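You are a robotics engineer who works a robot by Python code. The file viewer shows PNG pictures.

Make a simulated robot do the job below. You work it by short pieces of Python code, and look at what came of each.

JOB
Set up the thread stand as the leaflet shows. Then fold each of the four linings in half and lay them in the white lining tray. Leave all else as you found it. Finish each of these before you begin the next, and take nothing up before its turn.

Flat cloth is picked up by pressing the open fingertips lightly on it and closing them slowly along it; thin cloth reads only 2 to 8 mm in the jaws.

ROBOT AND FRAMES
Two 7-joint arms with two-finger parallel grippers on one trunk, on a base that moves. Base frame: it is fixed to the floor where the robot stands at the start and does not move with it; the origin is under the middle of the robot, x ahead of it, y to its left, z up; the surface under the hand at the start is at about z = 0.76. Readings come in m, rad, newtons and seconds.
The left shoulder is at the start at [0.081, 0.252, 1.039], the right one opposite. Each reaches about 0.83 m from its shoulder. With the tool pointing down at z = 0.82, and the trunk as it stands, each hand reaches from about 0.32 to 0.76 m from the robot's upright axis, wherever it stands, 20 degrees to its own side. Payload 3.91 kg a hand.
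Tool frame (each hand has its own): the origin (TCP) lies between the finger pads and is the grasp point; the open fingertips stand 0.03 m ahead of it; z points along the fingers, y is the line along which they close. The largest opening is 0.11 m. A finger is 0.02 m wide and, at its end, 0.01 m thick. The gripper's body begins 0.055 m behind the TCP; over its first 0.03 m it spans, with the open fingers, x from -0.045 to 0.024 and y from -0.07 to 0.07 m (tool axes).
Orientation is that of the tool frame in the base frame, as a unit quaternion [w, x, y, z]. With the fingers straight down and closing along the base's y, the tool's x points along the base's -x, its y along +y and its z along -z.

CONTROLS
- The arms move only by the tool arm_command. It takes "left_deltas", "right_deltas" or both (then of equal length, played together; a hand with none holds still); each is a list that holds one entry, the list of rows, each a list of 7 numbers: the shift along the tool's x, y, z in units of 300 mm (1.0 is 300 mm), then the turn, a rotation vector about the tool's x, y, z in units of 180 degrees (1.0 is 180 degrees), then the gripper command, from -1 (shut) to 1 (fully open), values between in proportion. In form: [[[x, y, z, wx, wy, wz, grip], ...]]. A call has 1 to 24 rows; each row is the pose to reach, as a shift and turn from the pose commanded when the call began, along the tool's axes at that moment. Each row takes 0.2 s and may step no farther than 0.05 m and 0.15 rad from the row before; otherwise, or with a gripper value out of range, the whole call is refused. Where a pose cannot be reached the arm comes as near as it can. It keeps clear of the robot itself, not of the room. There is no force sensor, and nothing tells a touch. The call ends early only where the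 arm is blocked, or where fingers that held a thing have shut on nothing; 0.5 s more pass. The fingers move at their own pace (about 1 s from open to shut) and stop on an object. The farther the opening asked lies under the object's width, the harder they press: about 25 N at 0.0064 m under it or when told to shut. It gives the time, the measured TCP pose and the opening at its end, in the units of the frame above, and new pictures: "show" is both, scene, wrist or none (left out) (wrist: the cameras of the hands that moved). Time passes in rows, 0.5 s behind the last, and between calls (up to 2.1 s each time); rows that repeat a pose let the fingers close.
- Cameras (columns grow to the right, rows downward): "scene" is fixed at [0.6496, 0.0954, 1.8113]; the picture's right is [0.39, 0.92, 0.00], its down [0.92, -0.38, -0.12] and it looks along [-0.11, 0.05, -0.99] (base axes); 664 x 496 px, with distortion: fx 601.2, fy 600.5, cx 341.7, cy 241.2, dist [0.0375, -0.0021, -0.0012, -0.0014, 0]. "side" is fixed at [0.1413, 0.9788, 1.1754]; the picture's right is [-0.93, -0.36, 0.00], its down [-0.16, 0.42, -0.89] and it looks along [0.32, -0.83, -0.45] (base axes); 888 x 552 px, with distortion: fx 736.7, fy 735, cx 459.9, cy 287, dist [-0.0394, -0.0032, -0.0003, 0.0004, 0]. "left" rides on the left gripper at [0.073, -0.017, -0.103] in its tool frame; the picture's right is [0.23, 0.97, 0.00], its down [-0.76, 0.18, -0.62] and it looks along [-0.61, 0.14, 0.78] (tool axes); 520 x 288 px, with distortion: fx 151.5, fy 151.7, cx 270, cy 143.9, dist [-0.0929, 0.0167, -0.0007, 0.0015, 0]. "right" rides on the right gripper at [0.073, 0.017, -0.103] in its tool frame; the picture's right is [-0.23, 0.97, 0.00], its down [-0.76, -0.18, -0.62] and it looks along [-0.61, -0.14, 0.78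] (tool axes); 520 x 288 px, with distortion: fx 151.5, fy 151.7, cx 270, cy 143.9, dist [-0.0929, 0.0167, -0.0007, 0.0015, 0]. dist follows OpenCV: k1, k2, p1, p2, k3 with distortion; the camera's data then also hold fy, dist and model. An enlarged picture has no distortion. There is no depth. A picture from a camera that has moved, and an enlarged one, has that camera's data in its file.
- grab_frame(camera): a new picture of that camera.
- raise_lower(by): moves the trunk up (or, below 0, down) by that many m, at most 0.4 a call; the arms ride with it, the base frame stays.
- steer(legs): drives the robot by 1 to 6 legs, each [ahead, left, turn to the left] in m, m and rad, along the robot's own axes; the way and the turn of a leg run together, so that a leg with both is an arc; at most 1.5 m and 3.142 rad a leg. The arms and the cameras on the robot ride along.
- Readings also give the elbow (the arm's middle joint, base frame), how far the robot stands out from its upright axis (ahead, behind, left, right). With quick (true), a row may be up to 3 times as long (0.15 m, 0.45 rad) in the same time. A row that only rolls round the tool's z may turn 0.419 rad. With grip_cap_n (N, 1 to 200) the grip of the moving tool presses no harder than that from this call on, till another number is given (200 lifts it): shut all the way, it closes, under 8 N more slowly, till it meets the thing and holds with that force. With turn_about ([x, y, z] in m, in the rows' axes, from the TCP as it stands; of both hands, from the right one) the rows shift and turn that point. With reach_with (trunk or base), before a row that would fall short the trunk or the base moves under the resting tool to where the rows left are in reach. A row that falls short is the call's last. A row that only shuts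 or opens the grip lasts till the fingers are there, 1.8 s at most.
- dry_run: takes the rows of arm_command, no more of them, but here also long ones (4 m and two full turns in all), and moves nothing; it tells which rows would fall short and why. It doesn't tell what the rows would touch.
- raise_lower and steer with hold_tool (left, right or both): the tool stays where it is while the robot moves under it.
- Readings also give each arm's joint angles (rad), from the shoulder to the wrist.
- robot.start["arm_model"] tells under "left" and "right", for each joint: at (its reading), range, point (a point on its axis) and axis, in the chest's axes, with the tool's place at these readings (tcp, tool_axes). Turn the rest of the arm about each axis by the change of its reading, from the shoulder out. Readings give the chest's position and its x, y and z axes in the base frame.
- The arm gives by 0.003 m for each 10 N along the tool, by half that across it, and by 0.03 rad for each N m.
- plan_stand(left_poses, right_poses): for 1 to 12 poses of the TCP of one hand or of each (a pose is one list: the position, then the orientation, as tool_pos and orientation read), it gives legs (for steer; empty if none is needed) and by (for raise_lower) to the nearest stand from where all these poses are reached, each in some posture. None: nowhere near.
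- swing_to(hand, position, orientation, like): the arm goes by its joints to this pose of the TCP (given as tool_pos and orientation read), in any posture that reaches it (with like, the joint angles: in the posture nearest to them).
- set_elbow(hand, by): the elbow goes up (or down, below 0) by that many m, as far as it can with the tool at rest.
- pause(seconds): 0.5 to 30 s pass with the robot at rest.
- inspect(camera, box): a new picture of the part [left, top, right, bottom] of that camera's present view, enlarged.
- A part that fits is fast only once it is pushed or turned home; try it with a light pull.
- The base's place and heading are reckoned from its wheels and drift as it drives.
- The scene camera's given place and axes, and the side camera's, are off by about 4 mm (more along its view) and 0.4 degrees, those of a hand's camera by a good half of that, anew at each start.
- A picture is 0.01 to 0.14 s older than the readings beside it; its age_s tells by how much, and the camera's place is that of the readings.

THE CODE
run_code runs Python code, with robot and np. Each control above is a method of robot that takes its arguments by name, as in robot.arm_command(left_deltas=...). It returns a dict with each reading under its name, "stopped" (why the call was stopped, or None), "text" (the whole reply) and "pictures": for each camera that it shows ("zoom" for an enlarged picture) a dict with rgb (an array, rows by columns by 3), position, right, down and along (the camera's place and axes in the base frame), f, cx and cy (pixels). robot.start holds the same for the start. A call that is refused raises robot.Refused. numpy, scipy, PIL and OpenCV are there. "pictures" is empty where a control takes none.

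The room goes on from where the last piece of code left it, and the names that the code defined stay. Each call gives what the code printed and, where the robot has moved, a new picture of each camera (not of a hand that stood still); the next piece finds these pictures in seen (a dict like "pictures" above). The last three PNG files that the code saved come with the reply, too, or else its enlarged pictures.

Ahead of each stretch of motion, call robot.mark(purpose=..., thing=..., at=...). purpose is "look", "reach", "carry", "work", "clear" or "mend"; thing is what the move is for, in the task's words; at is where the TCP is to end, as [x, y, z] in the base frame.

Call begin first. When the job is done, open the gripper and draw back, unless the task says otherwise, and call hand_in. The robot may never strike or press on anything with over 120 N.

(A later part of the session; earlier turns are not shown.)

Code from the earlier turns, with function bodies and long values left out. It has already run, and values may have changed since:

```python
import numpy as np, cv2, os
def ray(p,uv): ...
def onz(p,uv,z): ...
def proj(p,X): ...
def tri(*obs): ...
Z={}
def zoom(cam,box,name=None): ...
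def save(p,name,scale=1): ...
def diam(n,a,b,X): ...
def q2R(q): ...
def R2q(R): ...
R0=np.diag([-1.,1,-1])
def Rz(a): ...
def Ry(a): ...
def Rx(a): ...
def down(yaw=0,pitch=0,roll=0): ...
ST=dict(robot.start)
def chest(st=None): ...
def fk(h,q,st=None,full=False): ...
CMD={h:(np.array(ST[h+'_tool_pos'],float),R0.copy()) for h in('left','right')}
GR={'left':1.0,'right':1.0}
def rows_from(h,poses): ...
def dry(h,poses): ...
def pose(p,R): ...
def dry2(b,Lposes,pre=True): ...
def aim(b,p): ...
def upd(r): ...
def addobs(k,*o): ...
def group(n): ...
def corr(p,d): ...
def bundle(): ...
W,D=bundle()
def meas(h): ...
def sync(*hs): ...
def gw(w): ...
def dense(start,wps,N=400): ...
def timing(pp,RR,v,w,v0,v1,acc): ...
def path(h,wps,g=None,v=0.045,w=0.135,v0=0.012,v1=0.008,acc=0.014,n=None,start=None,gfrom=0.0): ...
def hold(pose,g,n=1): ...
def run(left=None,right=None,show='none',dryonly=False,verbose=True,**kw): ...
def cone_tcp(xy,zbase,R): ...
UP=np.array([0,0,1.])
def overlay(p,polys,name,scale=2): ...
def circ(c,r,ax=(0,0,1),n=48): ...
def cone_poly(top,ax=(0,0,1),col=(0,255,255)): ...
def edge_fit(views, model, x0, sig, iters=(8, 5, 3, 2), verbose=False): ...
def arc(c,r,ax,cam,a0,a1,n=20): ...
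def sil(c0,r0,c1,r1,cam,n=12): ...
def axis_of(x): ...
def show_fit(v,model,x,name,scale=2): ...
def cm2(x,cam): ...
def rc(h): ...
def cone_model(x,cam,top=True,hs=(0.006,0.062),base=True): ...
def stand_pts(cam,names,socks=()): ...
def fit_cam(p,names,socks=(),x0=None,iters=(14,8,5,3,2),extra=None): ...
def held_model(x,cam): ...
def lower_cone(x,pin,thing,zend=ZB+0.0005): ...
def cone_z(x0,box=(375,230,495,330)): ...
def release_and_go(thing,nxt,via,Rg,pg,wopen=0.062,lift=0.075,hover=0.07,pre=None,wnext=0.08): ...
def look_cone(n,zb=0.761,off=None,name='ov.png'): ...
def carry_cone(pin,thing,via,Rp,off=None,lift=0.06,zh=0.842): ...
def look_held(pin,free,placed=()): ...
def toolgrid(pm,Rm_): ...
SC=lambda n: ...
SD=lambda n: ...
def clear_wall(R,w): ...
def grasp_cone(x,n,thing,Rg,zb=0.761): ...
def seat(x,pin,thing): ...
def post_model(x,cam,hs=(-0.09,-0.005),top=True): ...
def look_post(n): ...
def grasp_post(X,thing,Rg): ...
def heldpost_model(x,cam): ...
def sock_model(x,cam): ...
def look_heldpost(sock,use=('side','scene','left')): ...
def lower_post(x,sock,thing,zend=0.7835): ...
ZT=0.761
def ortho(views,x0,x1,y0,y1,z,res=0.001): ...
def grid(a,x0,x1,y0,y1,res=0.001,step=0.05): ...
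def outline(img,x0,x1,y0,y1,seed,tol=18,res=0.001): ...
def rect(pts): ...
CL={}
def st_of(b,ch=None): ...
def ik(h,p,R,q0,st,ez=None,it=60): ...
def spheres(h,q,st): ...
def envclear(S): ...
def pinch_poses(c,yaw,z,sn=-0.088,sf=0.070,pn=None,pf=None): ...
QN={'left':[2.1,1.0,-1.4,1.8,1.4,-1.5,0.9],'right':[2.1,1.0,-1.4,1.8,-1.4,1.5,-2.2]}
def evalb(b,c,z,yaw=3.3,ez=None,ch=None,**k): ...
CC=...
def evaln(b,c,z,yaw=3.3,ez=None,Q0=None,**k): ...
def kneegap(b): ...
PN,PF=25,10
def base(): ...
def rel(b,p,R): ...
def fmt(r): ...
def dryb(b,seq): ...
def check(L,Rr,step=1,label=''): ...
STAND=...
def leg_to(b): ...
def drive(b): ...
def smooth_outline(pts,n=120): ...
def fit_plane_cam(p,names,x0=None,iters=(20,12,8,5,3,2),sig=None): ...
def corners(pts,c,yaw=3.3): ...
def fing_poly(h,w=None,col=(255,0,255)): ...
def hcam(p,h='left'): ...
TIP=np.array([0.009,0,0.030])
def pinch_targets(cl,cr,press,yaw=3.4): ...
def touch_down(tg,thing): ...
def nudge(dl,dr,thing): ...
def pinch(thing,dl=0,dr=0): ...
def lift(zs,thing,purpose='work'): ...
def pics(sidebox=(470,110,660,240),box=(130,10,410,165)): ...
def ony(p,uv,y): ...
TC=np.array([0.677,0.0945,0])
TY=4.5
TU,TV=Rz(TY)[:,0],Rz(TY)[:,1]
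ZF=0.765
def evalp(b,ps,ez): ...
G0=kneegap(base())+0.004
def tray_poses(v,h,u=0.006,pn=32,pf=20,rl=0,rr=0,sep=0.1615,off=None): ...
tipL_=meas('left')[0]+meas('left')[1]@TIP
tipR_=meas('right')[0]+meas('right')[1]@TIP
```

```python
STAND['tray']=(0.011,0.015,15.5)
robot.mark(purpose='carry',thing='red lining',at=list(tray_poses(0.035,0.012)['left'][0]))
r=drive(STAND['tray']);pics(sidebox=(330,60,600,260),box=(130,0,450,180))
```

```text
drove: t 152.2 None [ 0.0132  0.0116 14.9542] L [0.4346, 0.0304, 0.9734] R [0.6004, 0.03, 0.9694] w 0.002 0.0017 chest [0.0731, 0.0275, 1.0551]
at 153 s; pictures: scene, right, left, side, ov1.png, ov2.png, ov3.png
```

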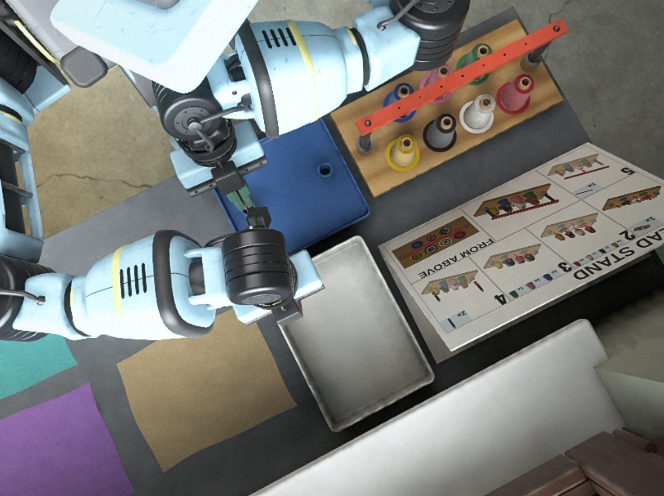

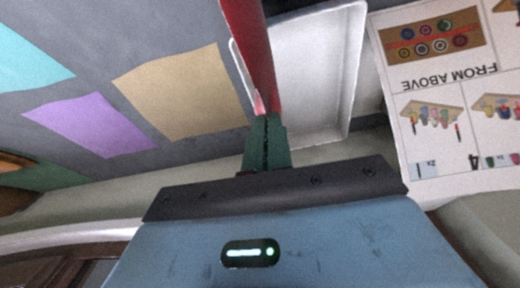

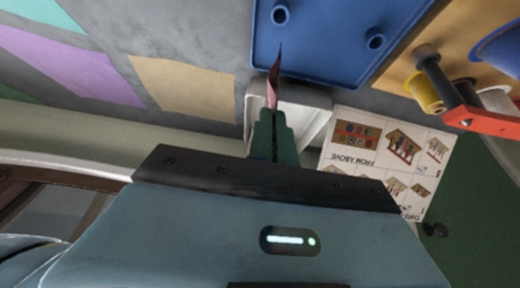

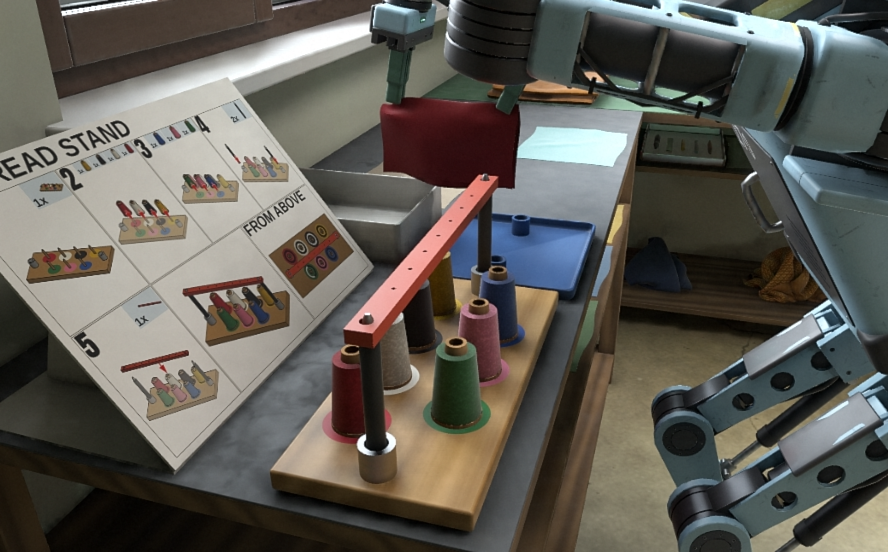

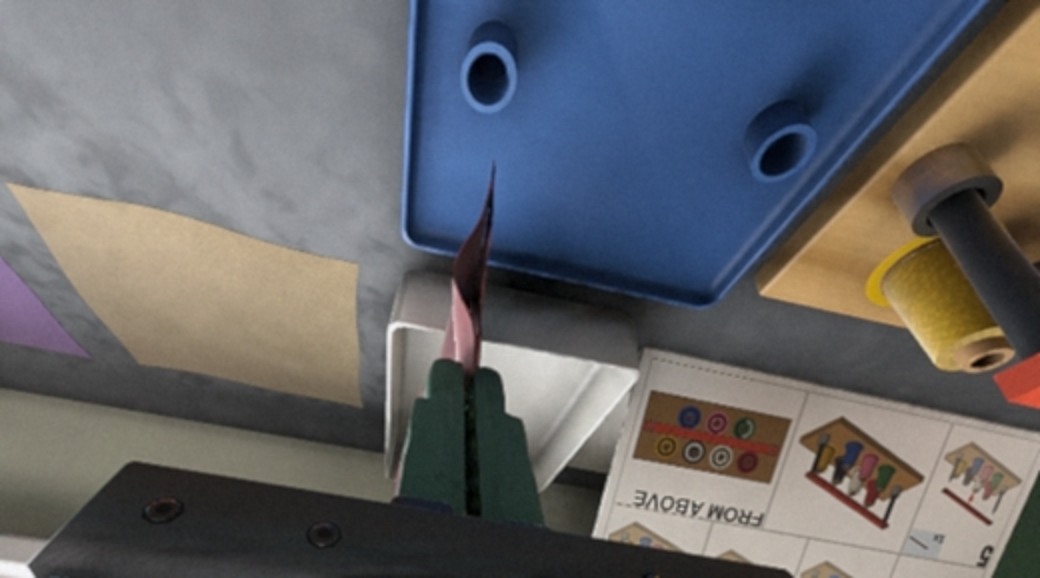

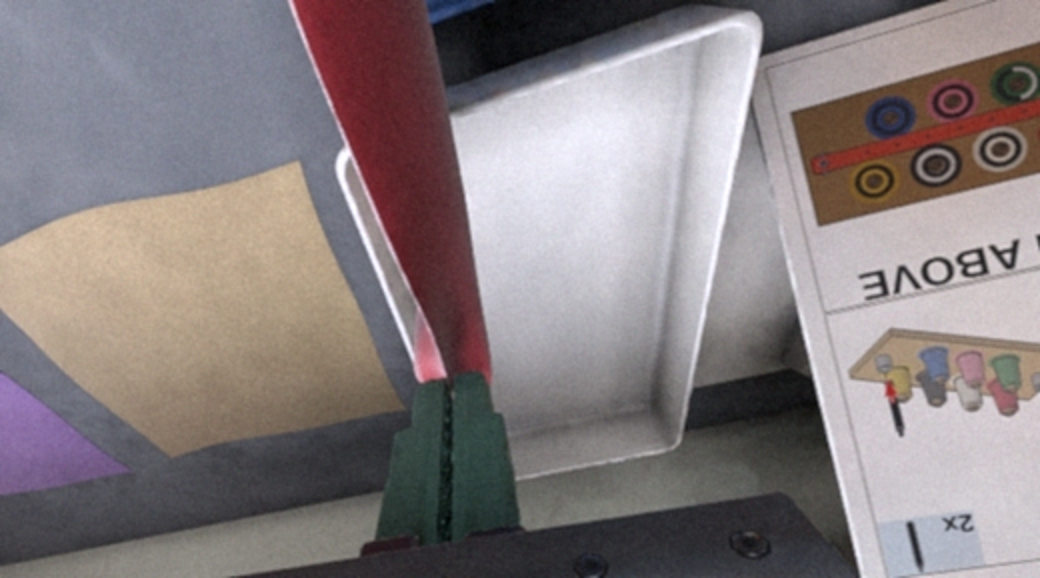

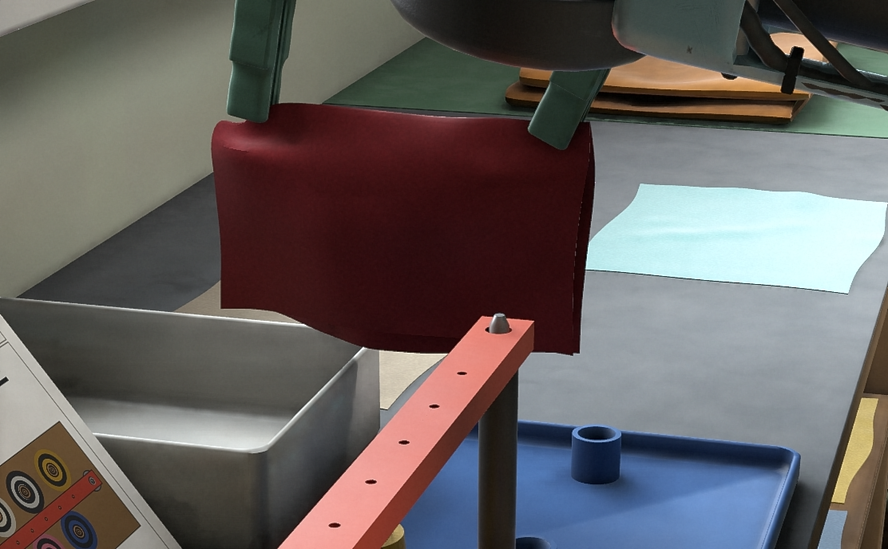

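```python
pl=hcam(Z['l8'],'left');pr_=hcam(Z['r8'],'right')
for nm,p,uv,k in[('L',pl,(244.5,38),'cup2'),('L',pl,(391.5,76),'cup1'),('L',pl,(179,131.5),'tanc2'),('L',pl,(3.5,91.5),'tanc1'),('R',pr_,(149.5,80),'tanc2')]:
    print(nm,k,(onz(p,uv,W[k][2]+(0.001 if nm=='L' else -0.004))-W[k])*1000)
print('R tan far',onz(pr_,(87,228.5),ZT-0.004),corners(CL['tan'],CC['tan']))
v=SD('sd_f');print(ony(v,[(221,308),(380,351),(580,353),(213,128),(593,123),(266,122),(565,150)],0.026))
print(meas('left')[0]+meas('left')[1]@TIP,meas('right')[0]+meas('right')[1]@TIP)
def rimpoly(z=0.819,a=0.134,b=0.095): return np.array([TC+TU*s*a+TV*t*b+UP*z for s,t in[(-1,-1),(1,-1),(1,1),(-1,1),(-1,-1)]])
overlay(pr_,[(rimpoly(0.815),(0,255,255))],'ov1.png')
```

```text
L cup2 [2.3974 4.2022 1.    ]
L cup1 [1.2891 5.6615 1.    ]
L tanc2 [3.7392 5.3312 1.    ]
L tanc1 [3.7427 9.6821 1.    ]
R tanc2 [-1.6852 -4.1977 -4.    ]
R tan far [ 0.7728 -0.2785  0.757 ] [[ 0.578 -0.289]
 [ 0.563 -0.045]
 [ 0.773 -0.276]
 [ 0.759 -0.033]]
[[0.6331 0.026  0.8348]
 [0.5388 0.026  0.8215]
 [0.4268 0.026  0.8339]
 [0.6323 0.026  0.9334]
 [0.4239 0.026  0.9523]
 [0.6012 0.026  0.939 ]
 [0.4379 0.026  0.9379]]
[0.4392 0.0307 0.9424] [0.5967 0.0298 0.9383]
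at 153 s; pictures: ov1.png
```

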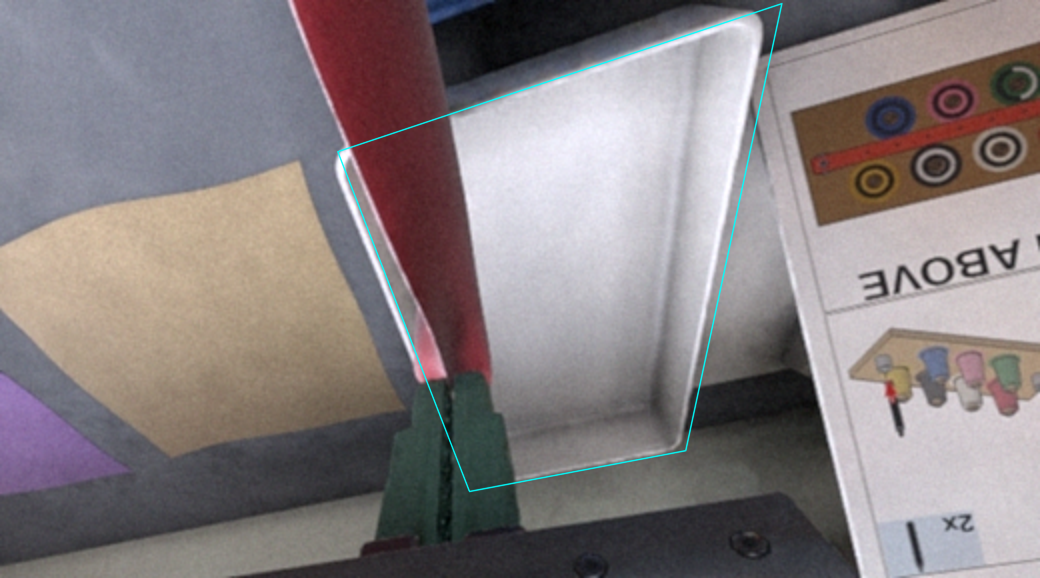

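```python
OFFT={'left':np.array([0.002,0.005,0.0015]),'right':np.array([-0.003,-0.004,-0.004])}
def lay_rows(off,sep,h0=0.0,v0=-0.068,u=0.005,pn=31,pf=18,hend=0.011):
    tp=lambda v,h,rl,rr:tray_poses(v,h,u=u,pn=pn,pf=pf,rl=rl,rr=rr,sep=sep,off=off)
    A=tp(v0,0.180,-8,0);B=tp(v0,0.128+h0,-8,0);seq={}
    lay=[(0.003,0.114),(0.012,0.103),(0.025,0.092),(0.040,0.079),(0.055,0.065),(0.069,0.051),(0.082,0.037),(0.093,0.024),(0.100,0.015),(0.103,hend)]
    n=None
    for h in('left','right'):
        p,R=CMD[h];mid=(p+(A[h][0]-p)*0.85);mid[2]=max(p[2],A[h][0][2])+0.004
        wps=[(mid,A[h][1]),(A[h][0]-UP*0.012,A[h][1]),B[h]] if np.linalg.norm((A[h][0]-p)[:2])>0.02 else [B[h]]
        seq[h]=path(h,wps,v=0.028,acc=0.008,v0=0.006,v1=0.012,n=n);n=len(seq[h])
        for i,(dv,hh) in enumerate(lay):
            f=(i+1)/len(lay);seq[h].append((*tp(v0+dv,hh+h0,-8+6*f,4*f)[h],GR[h]))
    return seq['left'],seq['right']
sync('left','right')
L,Rr=lay_rows(OFFT,0.1625);print(len(L));check(L,Rr);run(L,Rr,dryonly=True)
# the same with the left elbow raised
qs=list(ST['left_joint angles'])
for dz in(0.05,0.08):
    ST['left_joint angles']=ik('left',*fk('left',qs),qs,ST,ez=ST['left_elbow'][2]+dz)[0];print(ST['left_joint angles']);check(L,Rr,label=dz)
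ST['left_joint angles']=qs
```

```text
19
 {'-err': (-0.0, 0), 'bar': (0.001, 18), 'sill': (0.032, 10), 'leaf': (0.042, 17), 'arms': (0.026, 6)} end q {'left': array([ 2.04,  0.19, -1.65,  1.6 ,  0.94, -1.28,  1.34]), 'right': array([ 2.04,  0.02, -1.53,  0.62, -1.85,  1.23, -2.3 ])} elbows [array([0.333, 0.393, 1.004]), array([ 0.469, -0.102,  1.008])]
dry 19 rows: every row is in reach
[ 2.4803  0.0187 -1.5285  1.883   1.4602 -1.5529  1.6608]
0.05 {'-err': (-0.0, 0), 'bar': (0.016, 18), 'sill': (0.032, 10), 'leaf': (0.042, 17), 'arms': (0.026, 6)} end q {'left': array([ 2.18,  0.17, -1.82,  1.6 ,  1.04, -1.16,  1.43]), 'right': array([ 2.04,  0.02, -1.53,  0.62, -1.85,  1.23, -2.3 ])} elbows [array([0.338, 0.387, 1.045]), array([ 0.469, -0.102,  1.008])]
[ 2.5851  0.0186 -1.6149  1.883   1.5335 -1.4408  1.6691]
0.08 {'-err': (-0.0, 0), 'bar': (0.024, 18), 'sill': (0.032, 10), 'leaf': (0.042, 17), 'arms': (0.026, 6)} end q {'left': array([ 2.26,  0.14, -1.93,  1.6 ,  1.11, -1.07,  1.48]), 'right': array([ 2.04,  0.02, -1.53,  0.62, -1.85,  1.23, -2.3 ])} elbows [array([0.34 , 0.379, 1.071]), array([ 0.469, -0.102,  1.008])]
at 153 s; pictures: scene, side
```

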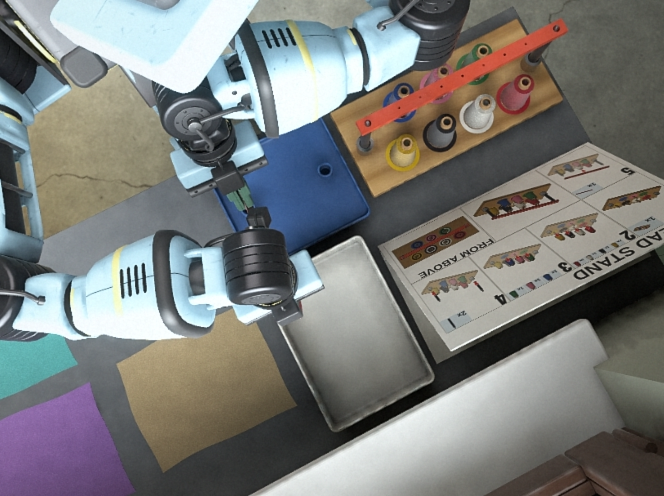

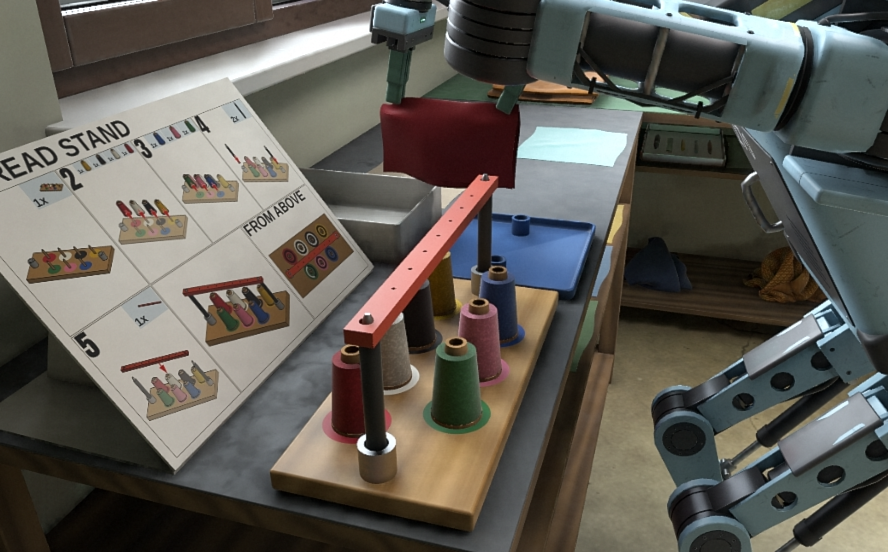

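```python
def lay_rows(off,sep,h0=0.0,v0=-0.068,u=0.005,pn=31,pf=18,hend=0.011):
    tp=lambda v,h,rl,rr:tray_poses(v,h,u=u,pn=pn,pf=pf,rl=rl,rr=rr,sep=sep,off=off)
    A=tp(v0,0.180,-6,0);B=tp(v0,0.128+h0,-6,0);s1={};s2={}
    lay=[(0.003,0.114),(0.012,0.103),(0.025,0.092),(0.040,0.079),(0.055,0.065),(0.069,0.051),(0.082,0.037),(0.093,0.024),(0.100,0.015),(0.103,hend)]
    n=None
    for h in('left','right'):
        p,R=CMD[h];mid=(p+(A[h][0]-p)*0.85);mid[2]=max(p[2],A[h][0][2])+0.004
        wps=[(mid,A[h][1]),(A[h][0]-UP*0.012,A[h][1]),B[h]] if np.linalg.norm((A[h][0]-p)[:2])>0.02 else [B[h]]
        s1[h]=path(h,wps,v=0.028,acc=0.008,v0=0.006,v1=0.008,n=n);n=len(s1[h]);s2[h]=[]
        for i,(dv,hh) in enumerate(lay):
            f=(i+1)/len(lay);s2[h].append((*tp(v0+dv,hh+h0,-6+9*f,3*f)[h],GR[h]))
    return s1,s2
robot.mark(purpose='carry',thing='red lining',at=list(L[-1][0]))
r=upd(robot.set_elbow(hand='left',by=0.11));print(r['text'])
sync('left','right')
s1,s2=lay_rows(OFFT,0.1625);check(s1['left']+s2['left'],s1['right']+s2['right'])
if 'every row' in run(s1['left']+s2['left'],s1['right']+s2['right'],dryonly=True):
    run(s1['left'],s1['right']);check(s2['left'],s2['right']);pics(sidebox=(280,90,530,270),box=(130,0,410,165))
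```

```text
time_s: 154.6
left_tool_pos: [0.434, 0.0315, 0.9734]
left_orientation: [0.218, -0.024, 0.976, 0.004]
left_width: 0.002
left_joint angles: [2.705, 0.009, -1.714, 1.885, 1.618, -1.311, 1.672]
left_elbow: [0.3058, 0.325, 1.2149]
right_tool_pos: [0.6001, 0.0313, 0.9696]
right_orientation: [0.086, -0.028, 0.996, 0.003]
right_width: 0.0017
right_joint angles: [2.297, 0.499, -1.436, 1.595, -1.606, 1.724, -1.847]
right_elbow: [0.4809, -0.26, 1.092]
trunk travel left (down, up): [-0.306, 0.209]
robot x, y, heading: [0.0131, 0.012, 0.261]
stands out: [0.61, 0.32, 0.31, 0.45]
chest position: [0.0728, 0.0286, 1.0549]
chest axes: [[0.8066, 0.2181, -0.5494], [-0.261, 0.9653, -0.0001], [0.5303, 0.1434, 0.8356]]
 {'-err': (-0.0, 0), 'bar': (0.041, 19), 'sill': (0.032, 11), 'leaf': (0.041, 18), 'arms': (0.022, 19)} end q {'left': array([ 2.38,  0.03, -2.08,  1.56,  1.21, -1.03,  1.51]), 'right': array([ 2.04,  0.01, -1.54,  0.6 , -1.85,  1.24, -2.31])} elbows [array([0.344, 0.348, 1.106]), array([ 0.467, -0.097,  1.009])]
dry 20 rows: every row is in reach
left t 157.1 rows 10 pos [0.5901 0.0271 0.9245] err mm [-0.5 -0.4 -0.2] rot err deg [ 0.18  0.06 -0.28] w 0.002 q [2.457, -0.087, -1.801, 1.401, 1.395, -1.147, 1.421] elbow [0.3431, 0.3031, 1.135]
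right t 157.1 rows 10 pos [0.7548 0.0282 0.9203] err mm [-0.1 -0.5 -0. ] rot err deg [-0.15  0.03  0.12] w 0.0017 q [2.222, 0.325, -1.503, 0.981, -1.803, 1.475, -2.302] elbow [0.488, -0.2007, 1.0668]
 {'-err': (-0.0, 0), 'bar': (0.037, 9), 'sill': (0.032, 1), 'leaf': (0.041, 8), 'arms': (0.022, 9)} end q {'left': array([ 2.34,  0.06, -2.02,  1.56,  1.18, -1.07,  1.49]), 'right': array([ 2.04,  0.01, -1.53,  0.6 , -1.86,  1.25, -2.31])} elbows [array([0.344, 0.354, 1.093]), array([ 0.467, -0.097,  1.008])]
at 158 s; pictures: scene, right, left, side, ov1.png, ov2.png, ov3.png
```

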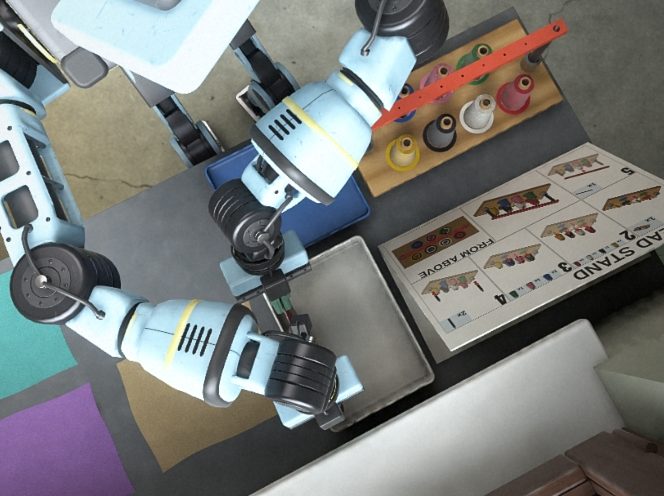

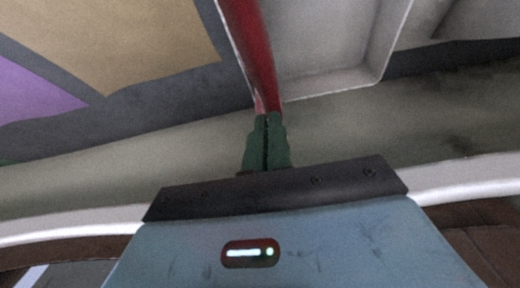

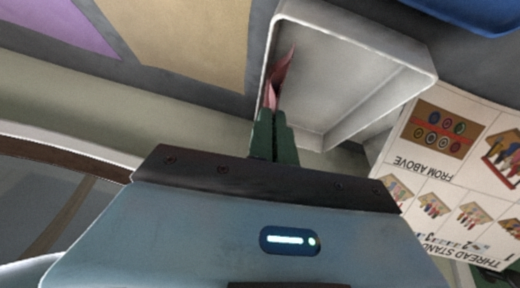

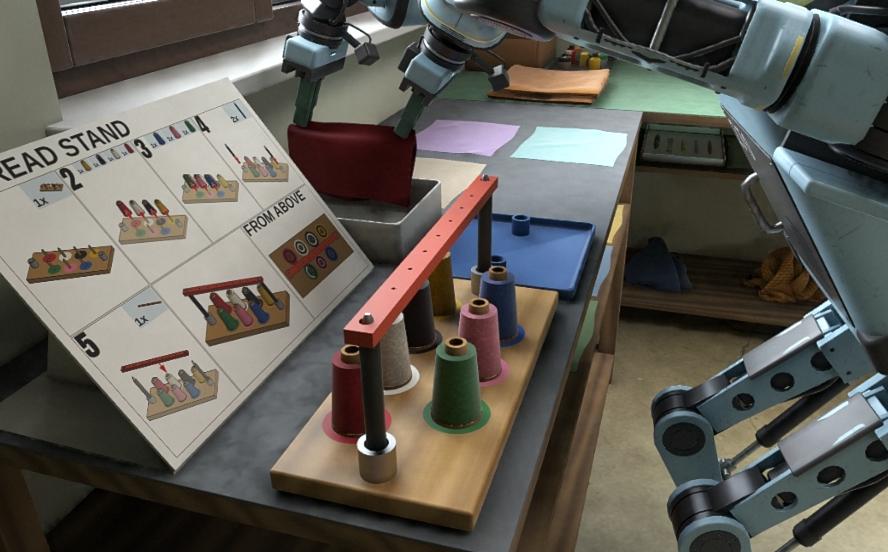

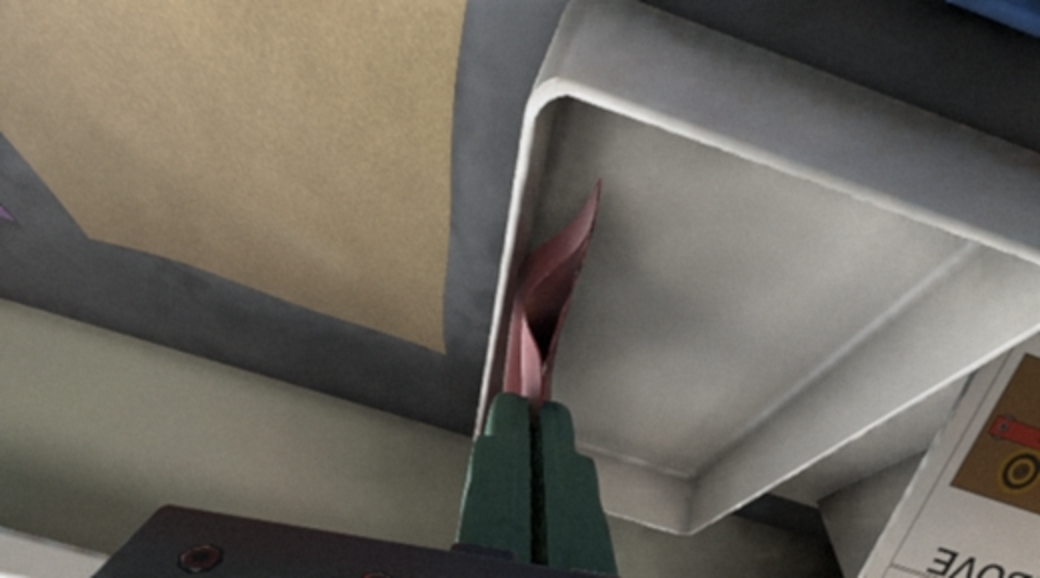

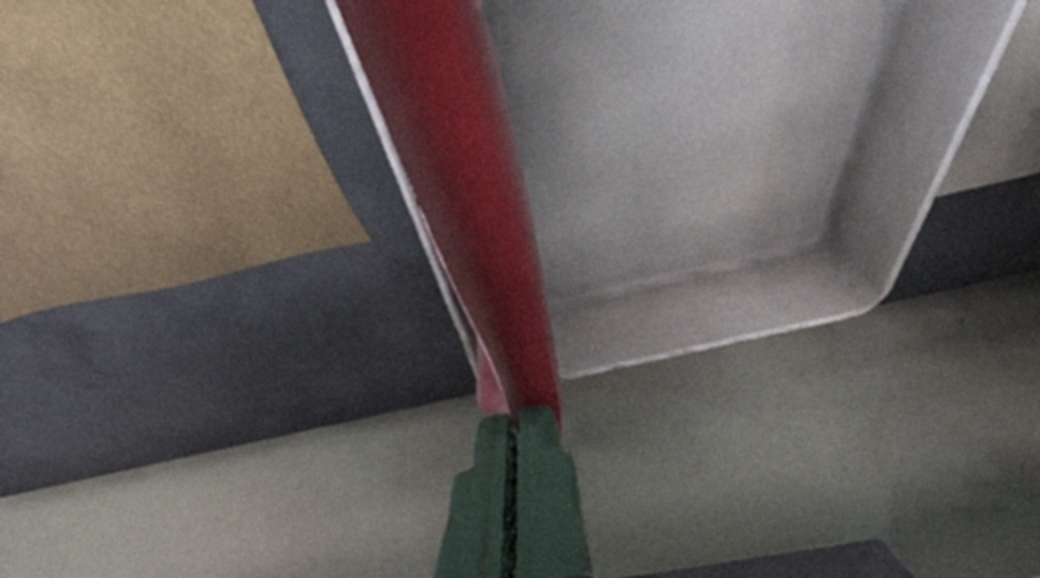

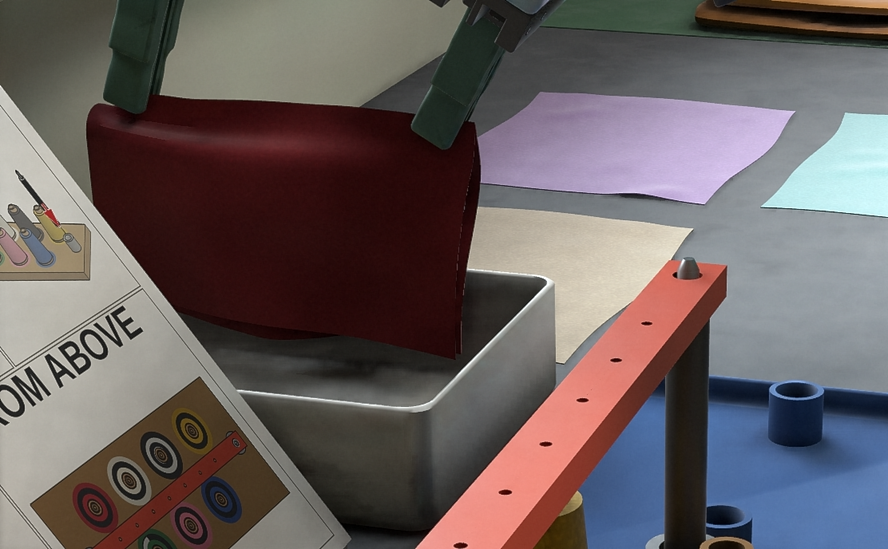

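```python
LAY=[(0.004,0.115),(0.018,0.106),(0.034,0.098),(0.048,0.087),(0.062,0.074),(0.076,0.059),(0.089,0.043),(0.100,0.027),(0.107,0.016),(0.110,0.011)]
def lay2(off,sep,h0=0.0,v0=-0.068,u=0.005,pn=31,pf=18):
    tp=lambda v,h,rl,rr:tray_poses(v,h,u=u,pn=pn,pf=pf,rl=rl,rr=rr,sep=sep,off=off)
    return {h:[(*tp(v0+dv,hh+h0,-6+9*(i+1)/len(LAY),3*(i+1)/len(LAY))[h],GR[h]) for i,(dv,hh) in enumerate(LAY)] for h in('left','right')}
s2=lay2(OFFT,0.1625);check(s2['left'],s2['right'])
if 'every row' in run(s2['left'],s2['right'],dryonly=True):
    robot.mark(purpose='carry',thing='red lining',at=list(s2['left'][-1][0]))
    run(s2['left'],s2['right']);pics(sidebox=(280,110,530,290),box=(90,0,400,175))
```

```text
{'-err': (-0.0, 0), 'bar': (0.034, 9), 'sill': (0.032, 2), 'leaf': (0.035, 8), 'arms': (0.02, 9)} end q {'left': array([ 2.34,  0.08, -2.03,  1.57,  1.17, -1.07,  1.49]), 'right': array([ 2.05, -0.03, -1.53,  0.55, -1.85,  1.24, -2.33])} elbows [array([0.342, 0.361, 1.093]), array([ 0.463, -0.087,  1.008])]
dry 10 rows: every row is in reach
left t 160.7 rows 10 pos [0.5826 0.1321 0.8086] err mm [ 0.2 -0.3  0.8] rot err deg [ 0.31  0.02 -0.13] w 0.002 q [2.337, 0.075, -2.019, 1.571, 1.166, -1.079, 1.484] elbow [0.343, 0.3599, 1.093]
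right t 160.7 rows 10 pos [0.7461 0.1366 0.8031] err mm [-0.3 -0.1 -0.2] rot err deg [-0.09 -0.21 -0.1 ] w 0.0017 q [2.04, -0.024, -1.536, 0.56, -1.859, 1.237, -2.32] elbow [0.4631, -0.0879, 1.0091]
at 161 s; pictures: scene, right, left, side, ov1.png, ov2.png, ov3.png
```

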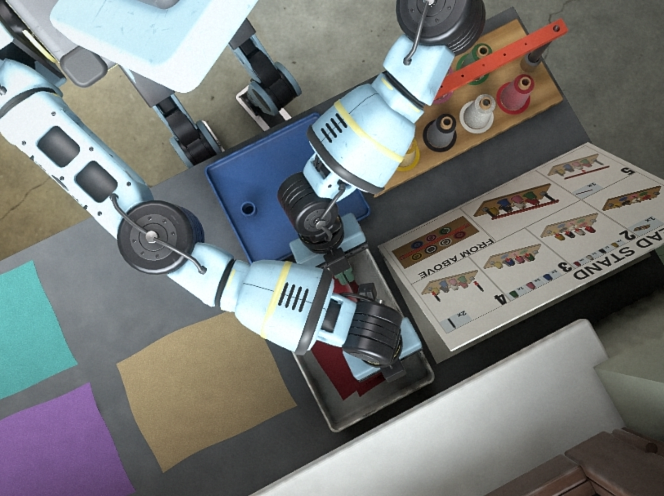

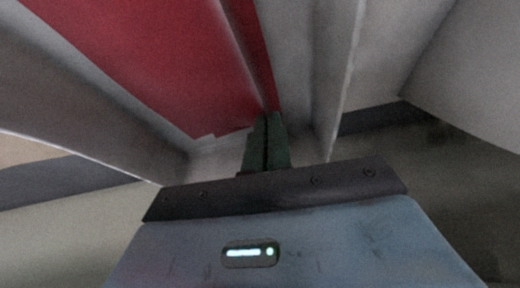

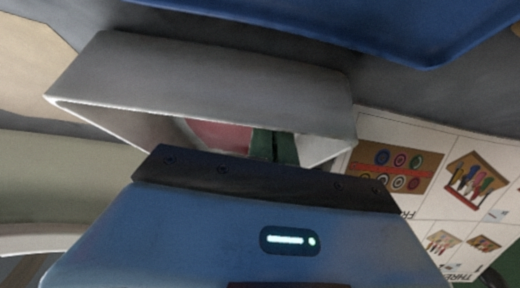

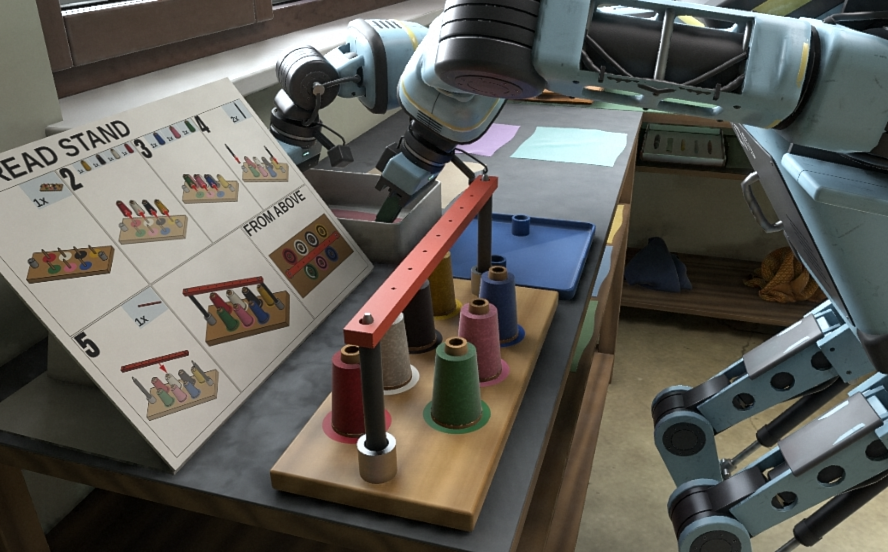

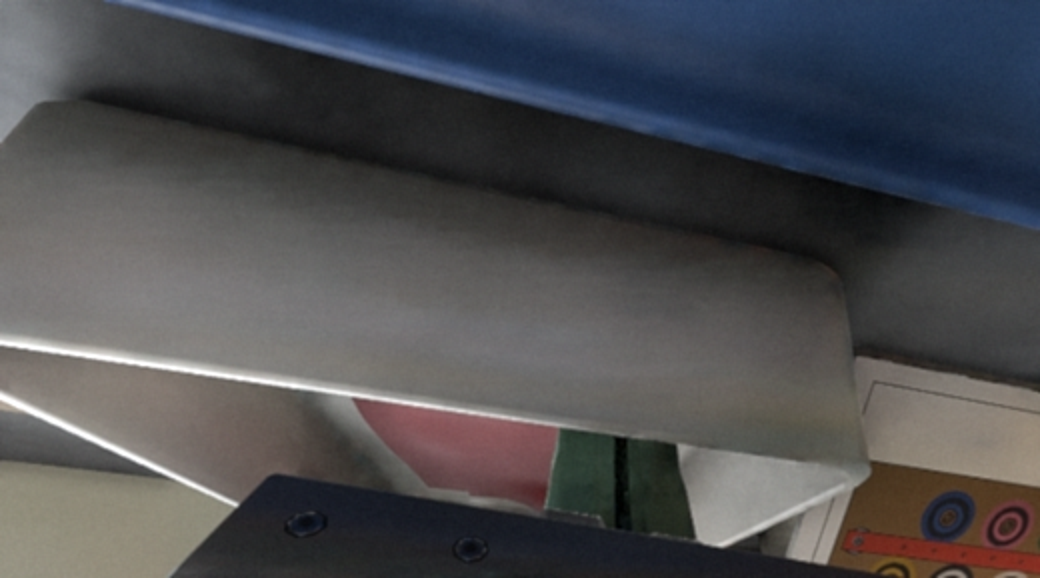

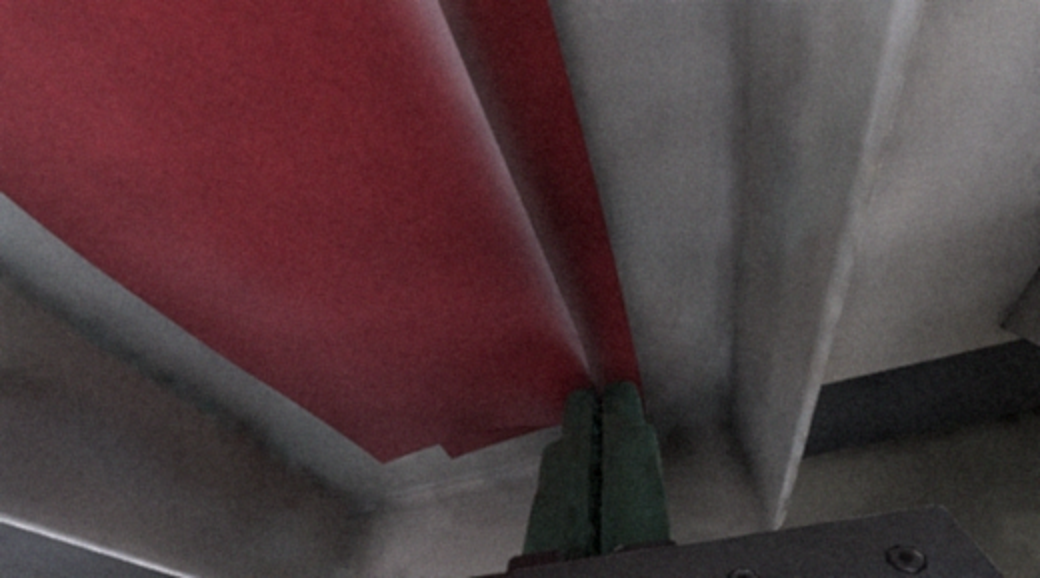

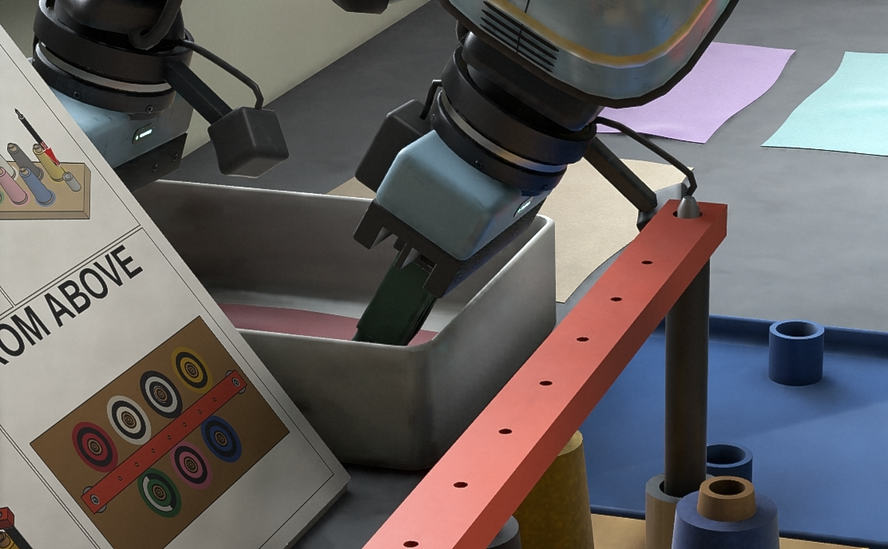

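```python
p=hcam(zoom('right',[165,95,275,157],'r9'),'right');save(cv2.convertScaleAbs(p['rgb'],alpha=1.8),'ov1.png',2)
vt=corr(zoom('scene',[290,330,410,420],'sc_tr'),D['scene']);save(cv2.convertScaleAbs(vt['rgb'],alpha=1.6),'ov2.png')
def tuv(X): 
    d=np.atleast_2d(X)-TC;return np.c_[d@TU,d@TV]
p8=hcam(Z['r8'],'right')
print(tuv(onz(p8,[(192.5,231.5),(226,229),(220,222.5),(0,96),(318,190),(275,0)],ZF-0.002)-OFFT['right']*[1,1,0]))
```

```text
[[ 0.0971 -0.0526]
 [ 0.1038 -0.0267]
 [ 0.0945 -0.0268]
 [-0.011  -0.0654]
 [ 0.086   0.0544]
 [-0.0103  0.0547]]
at 161 s; pictures: ov1.png, ov2.png
```

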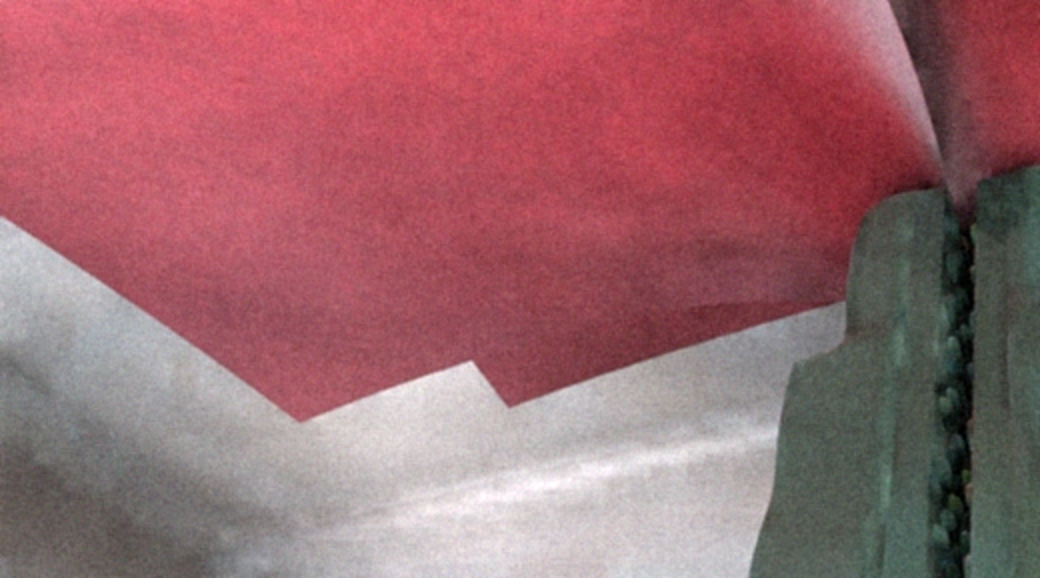

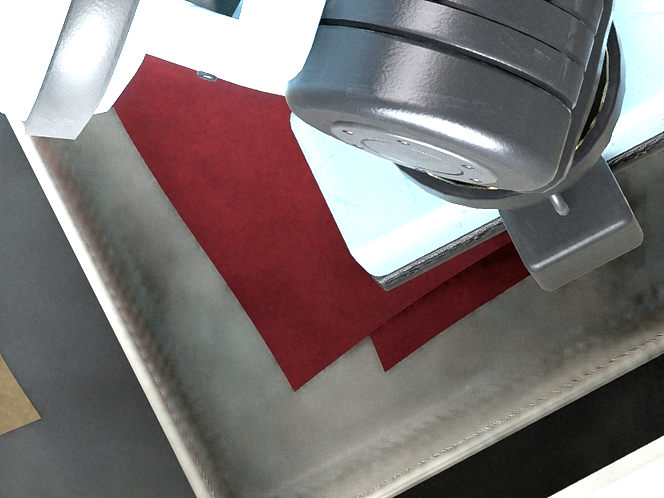

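```python
tp=lambda v,h,rl,rr:tray_poses(v,h,u=0.005,pn=31,pf=18,rl=rl,rr=rr,sep=0.1625,off=OFFT)
s3={h:[(*tp(v,hh,rl,rr)[h],-1) for v,hh,rl,rr in[(0.048,0.012,4,5),(0.055,0.012,5,7),(0.060,0.011,6,9)]] for h in('left','right')}
check(s3['left'],s3['right'])
if 'every row' in run(s3['left'],s3['right'],dryonly=True):
    robot.mark(purpose='work',thing='red lining',at=list(s3['left'][-1][0]))
    run(s3['left'],s3['right'])
    p=hcam(zoom('right',[90,0,400,175],'r8'),'right');save(cv2.convertScaleAbs(p['rgb'],alpha=1.6),'ov1.png',2)
    vt=corr(zoom('scene',[290,330,410,420],'sc_tr'),D['scene']);save(cv2.convertScaleAbs(vt['rgb'],alpha=1.6),'ov2.png')
```

```text
{'-err': (-0.0, 0), 'bar': (0.031, 2), 'sill': (0.051, 0), 'leaf': (0.031, 1), 'arms': (0.022, 0)} end q {'left': array([ 2.35,  0.09, -2.04,  1.59,  1.17, -1.1 ,  1.47]), 'right': array([ 2.02, -0.01, -1.49,  0.57, -1.83,  1.18, -2.32])} elbows [array([0.341, 0.366, 1.097]), array([ 0.464, -0.092,  1.005])]
dry 3 rows: every row is in reach
left t 161.8 rows 3 pos [0.5809 0.1488 0.8083] err mm [-0.2  0.   0.6] rot err deg [ 0.29  0.09 -0.13] w 0.002 q [2.346, 0.091, -2.037, 1.585, 1.166, -1.107, 1.457] elbow [0.341, 0.3659, 1.0962]
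right t 161.8 rows 3 pos [0.7453 0.1515 0.8028] err mm [ 0.1  0.1 -0.1] rot err deg [-0.27 -0.01 -0.21] w 0.0017 q [2.026, -0.016, -1.494, 0.567, -1.826, 1.18, -2.318] elbow [0.4637, -0.09, 1.0052]
at 162 s; pictures: scene, right, left, side, ov1.png, ov2.png
```

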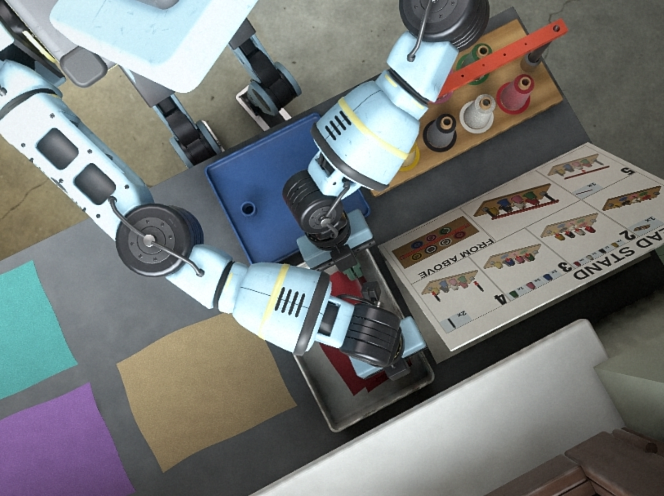

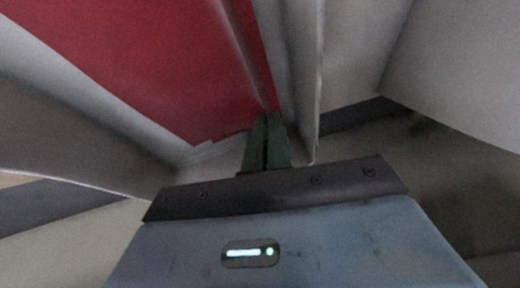

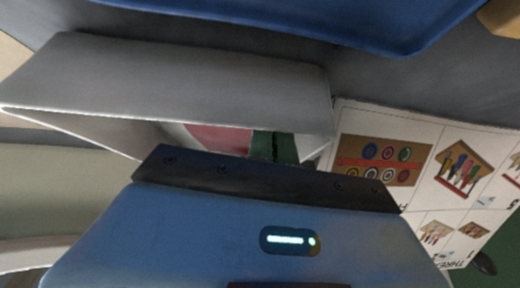

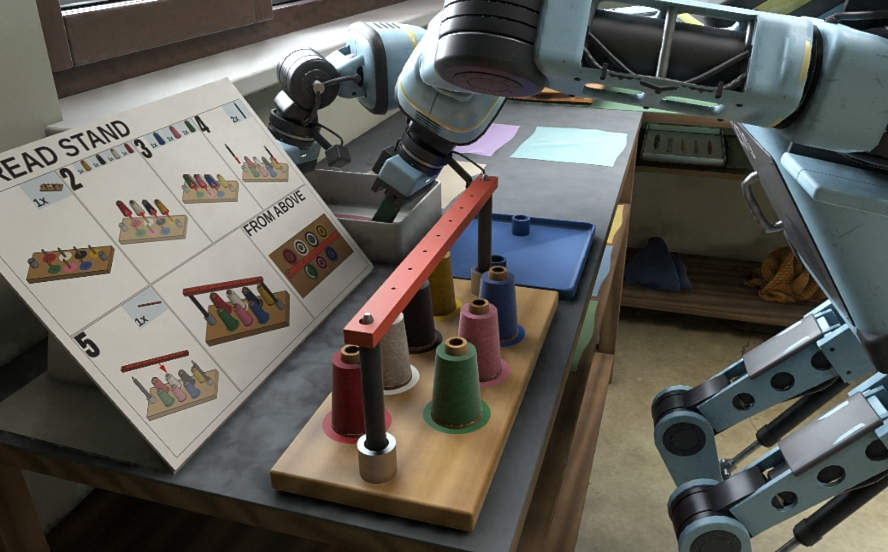

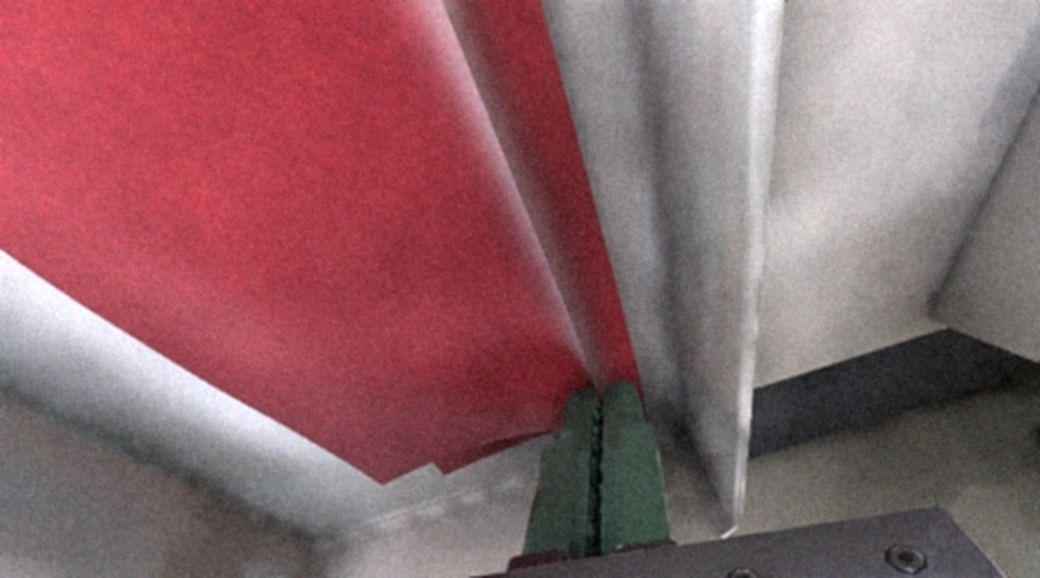

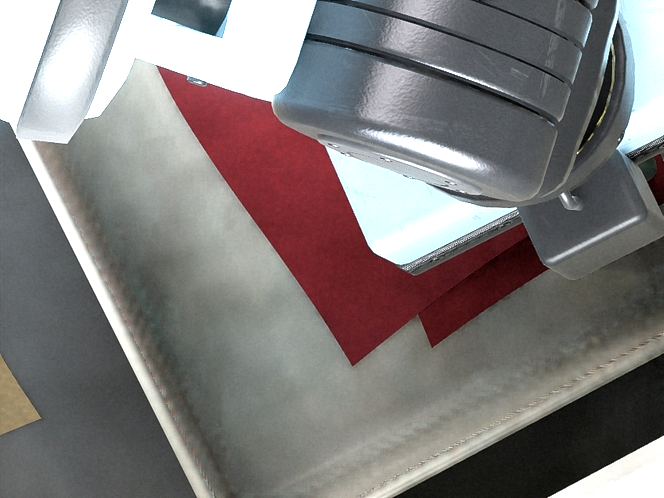

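```python
def seqs(pts,off=None,sep=0.1625,h0=0,u=0.005,pn=31,pf=18):
    off=off or OFFT
    return {h:[(*tray_poses(v,hh+h0,u=u,pn=pn,pf=pf,rl=rl,rr=rr,sep=sep,off=off)[h],GR[h]) for v,hh,rl,rr in pts] for h in('left','right')}
back=[(0.058,0.022,5,8),(0.052,0.045,4,6),(0.042,0.072,2,4),(0.026,0.098,0,2),(0.004,0.12,-2,1),(-0.02,0.132,-4,0),(-0.042,0.135,-5,0),(-0.058,0.134,-6,0),(-0.068,0.131,-6,0),(-0.072,0.128,-6,0)]
LAY2=[(-0.069,0.115,-6,0),(-0.055,0.106,-6,0),(-0.039,0.098,-6,0),(-0.023,0.088,-6,0),(-0.007,0.077,-6,0),(0.007,0.067,-6,0),(0.019,0.058,-6,0)]
sa=seqs(back);sb=seqs(LAY2);check(sa['left']+sb['left'],sa['right']+sb['right'])
def traypics():
    for i,h in enumerate(('left','right')):
        p=hcam(zoom(h,[110,0,400,165],h[0]+'8'),h);save(cv2.convertScaleAbs(p['rgb'],alpha=1.3),'ov%d.png'%(i+1),2)
    save(cv2.convertScaleAbs(zoom('side',[280,110,480,260],'sd_f')['rgb'],alpha=1.5),'ov3.png')
if 'every row' in run(sa['left']+sb['left'],sa['right']+sb['right'],dryonly=True):
    robot.mark(purpose='mend',thing='red lining',at=list(sb['left'][-1][0]))
    run(sa['left'],sa['right']);run(sb['left'],sb['right']);traypics()
```

```text
{'-err': (-0.0, 0), 'bar': (0.038, 0), 'sill': (0.032, 2), 'leaf': (0.017, 2), 'arms': (0.026, 1)} end q {'left': array([ 2.38,  0.13, -1.93,  1.61,  1.23, -1.02,  1.49]), 'right': array([ 2.12,  0.04, -1.54,  0.67, -1.85,  1.35, -2.31])} elbows [array([0.335, 0.377, 1.109]), array([ 0.473, -0.109,  1.034])]
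dry 17 rows: every row is in reach
left t 164.3 rows 10 pos [0.591  0.0228 0.9247] err mm [ 0.  -0.7  0. ] rot err deg [ 0.04  0.06 -0.2 ] w 0.002 q [2.452, -0.098, -1.799, 1.391, 1.393, -1.148, 1.424] elbow [0.3439, 0.2989, 1.134]
right t 164.3 rows 10 pos [0.7552 0.0246 0.9205] err mm [-0.  -0.1  0.2] rot err deg [0.07 0.04 0.15] w 0.0017 q [2.218, 0.339, -1.501, 0.993, -1.801, 1.47, -2.302] elbow [0.488, -0.2062, 1.067]
left t 166.3 rows 7 pos [0.5834 0.114  0.8545] err mm [-0.4 -0.2 -0.2] rot err deg [ 0.04  0.06 -0.2 ] w 0.002 q [2.388, 0.131, -1.932, 1.613, 1.244, -1.016, 1.487] elbow [0.335, 0.3768, 1.11]
right t 166.3 rows 7 pos [0.748  0.1152 0.8506] err mm [-0.1 -0.2  0.3] rot err deg [-0.04  0.04  0.14] w 0.0017 q [2.122, 0.047, -1.538, 0.677, -1.847, 1.353, -2.304] elbow [0.4729, -0.11, 1.0339]
at 166 s; pictures: scene, right, left, side, ov1.png, ov2.png, ov3.png
```

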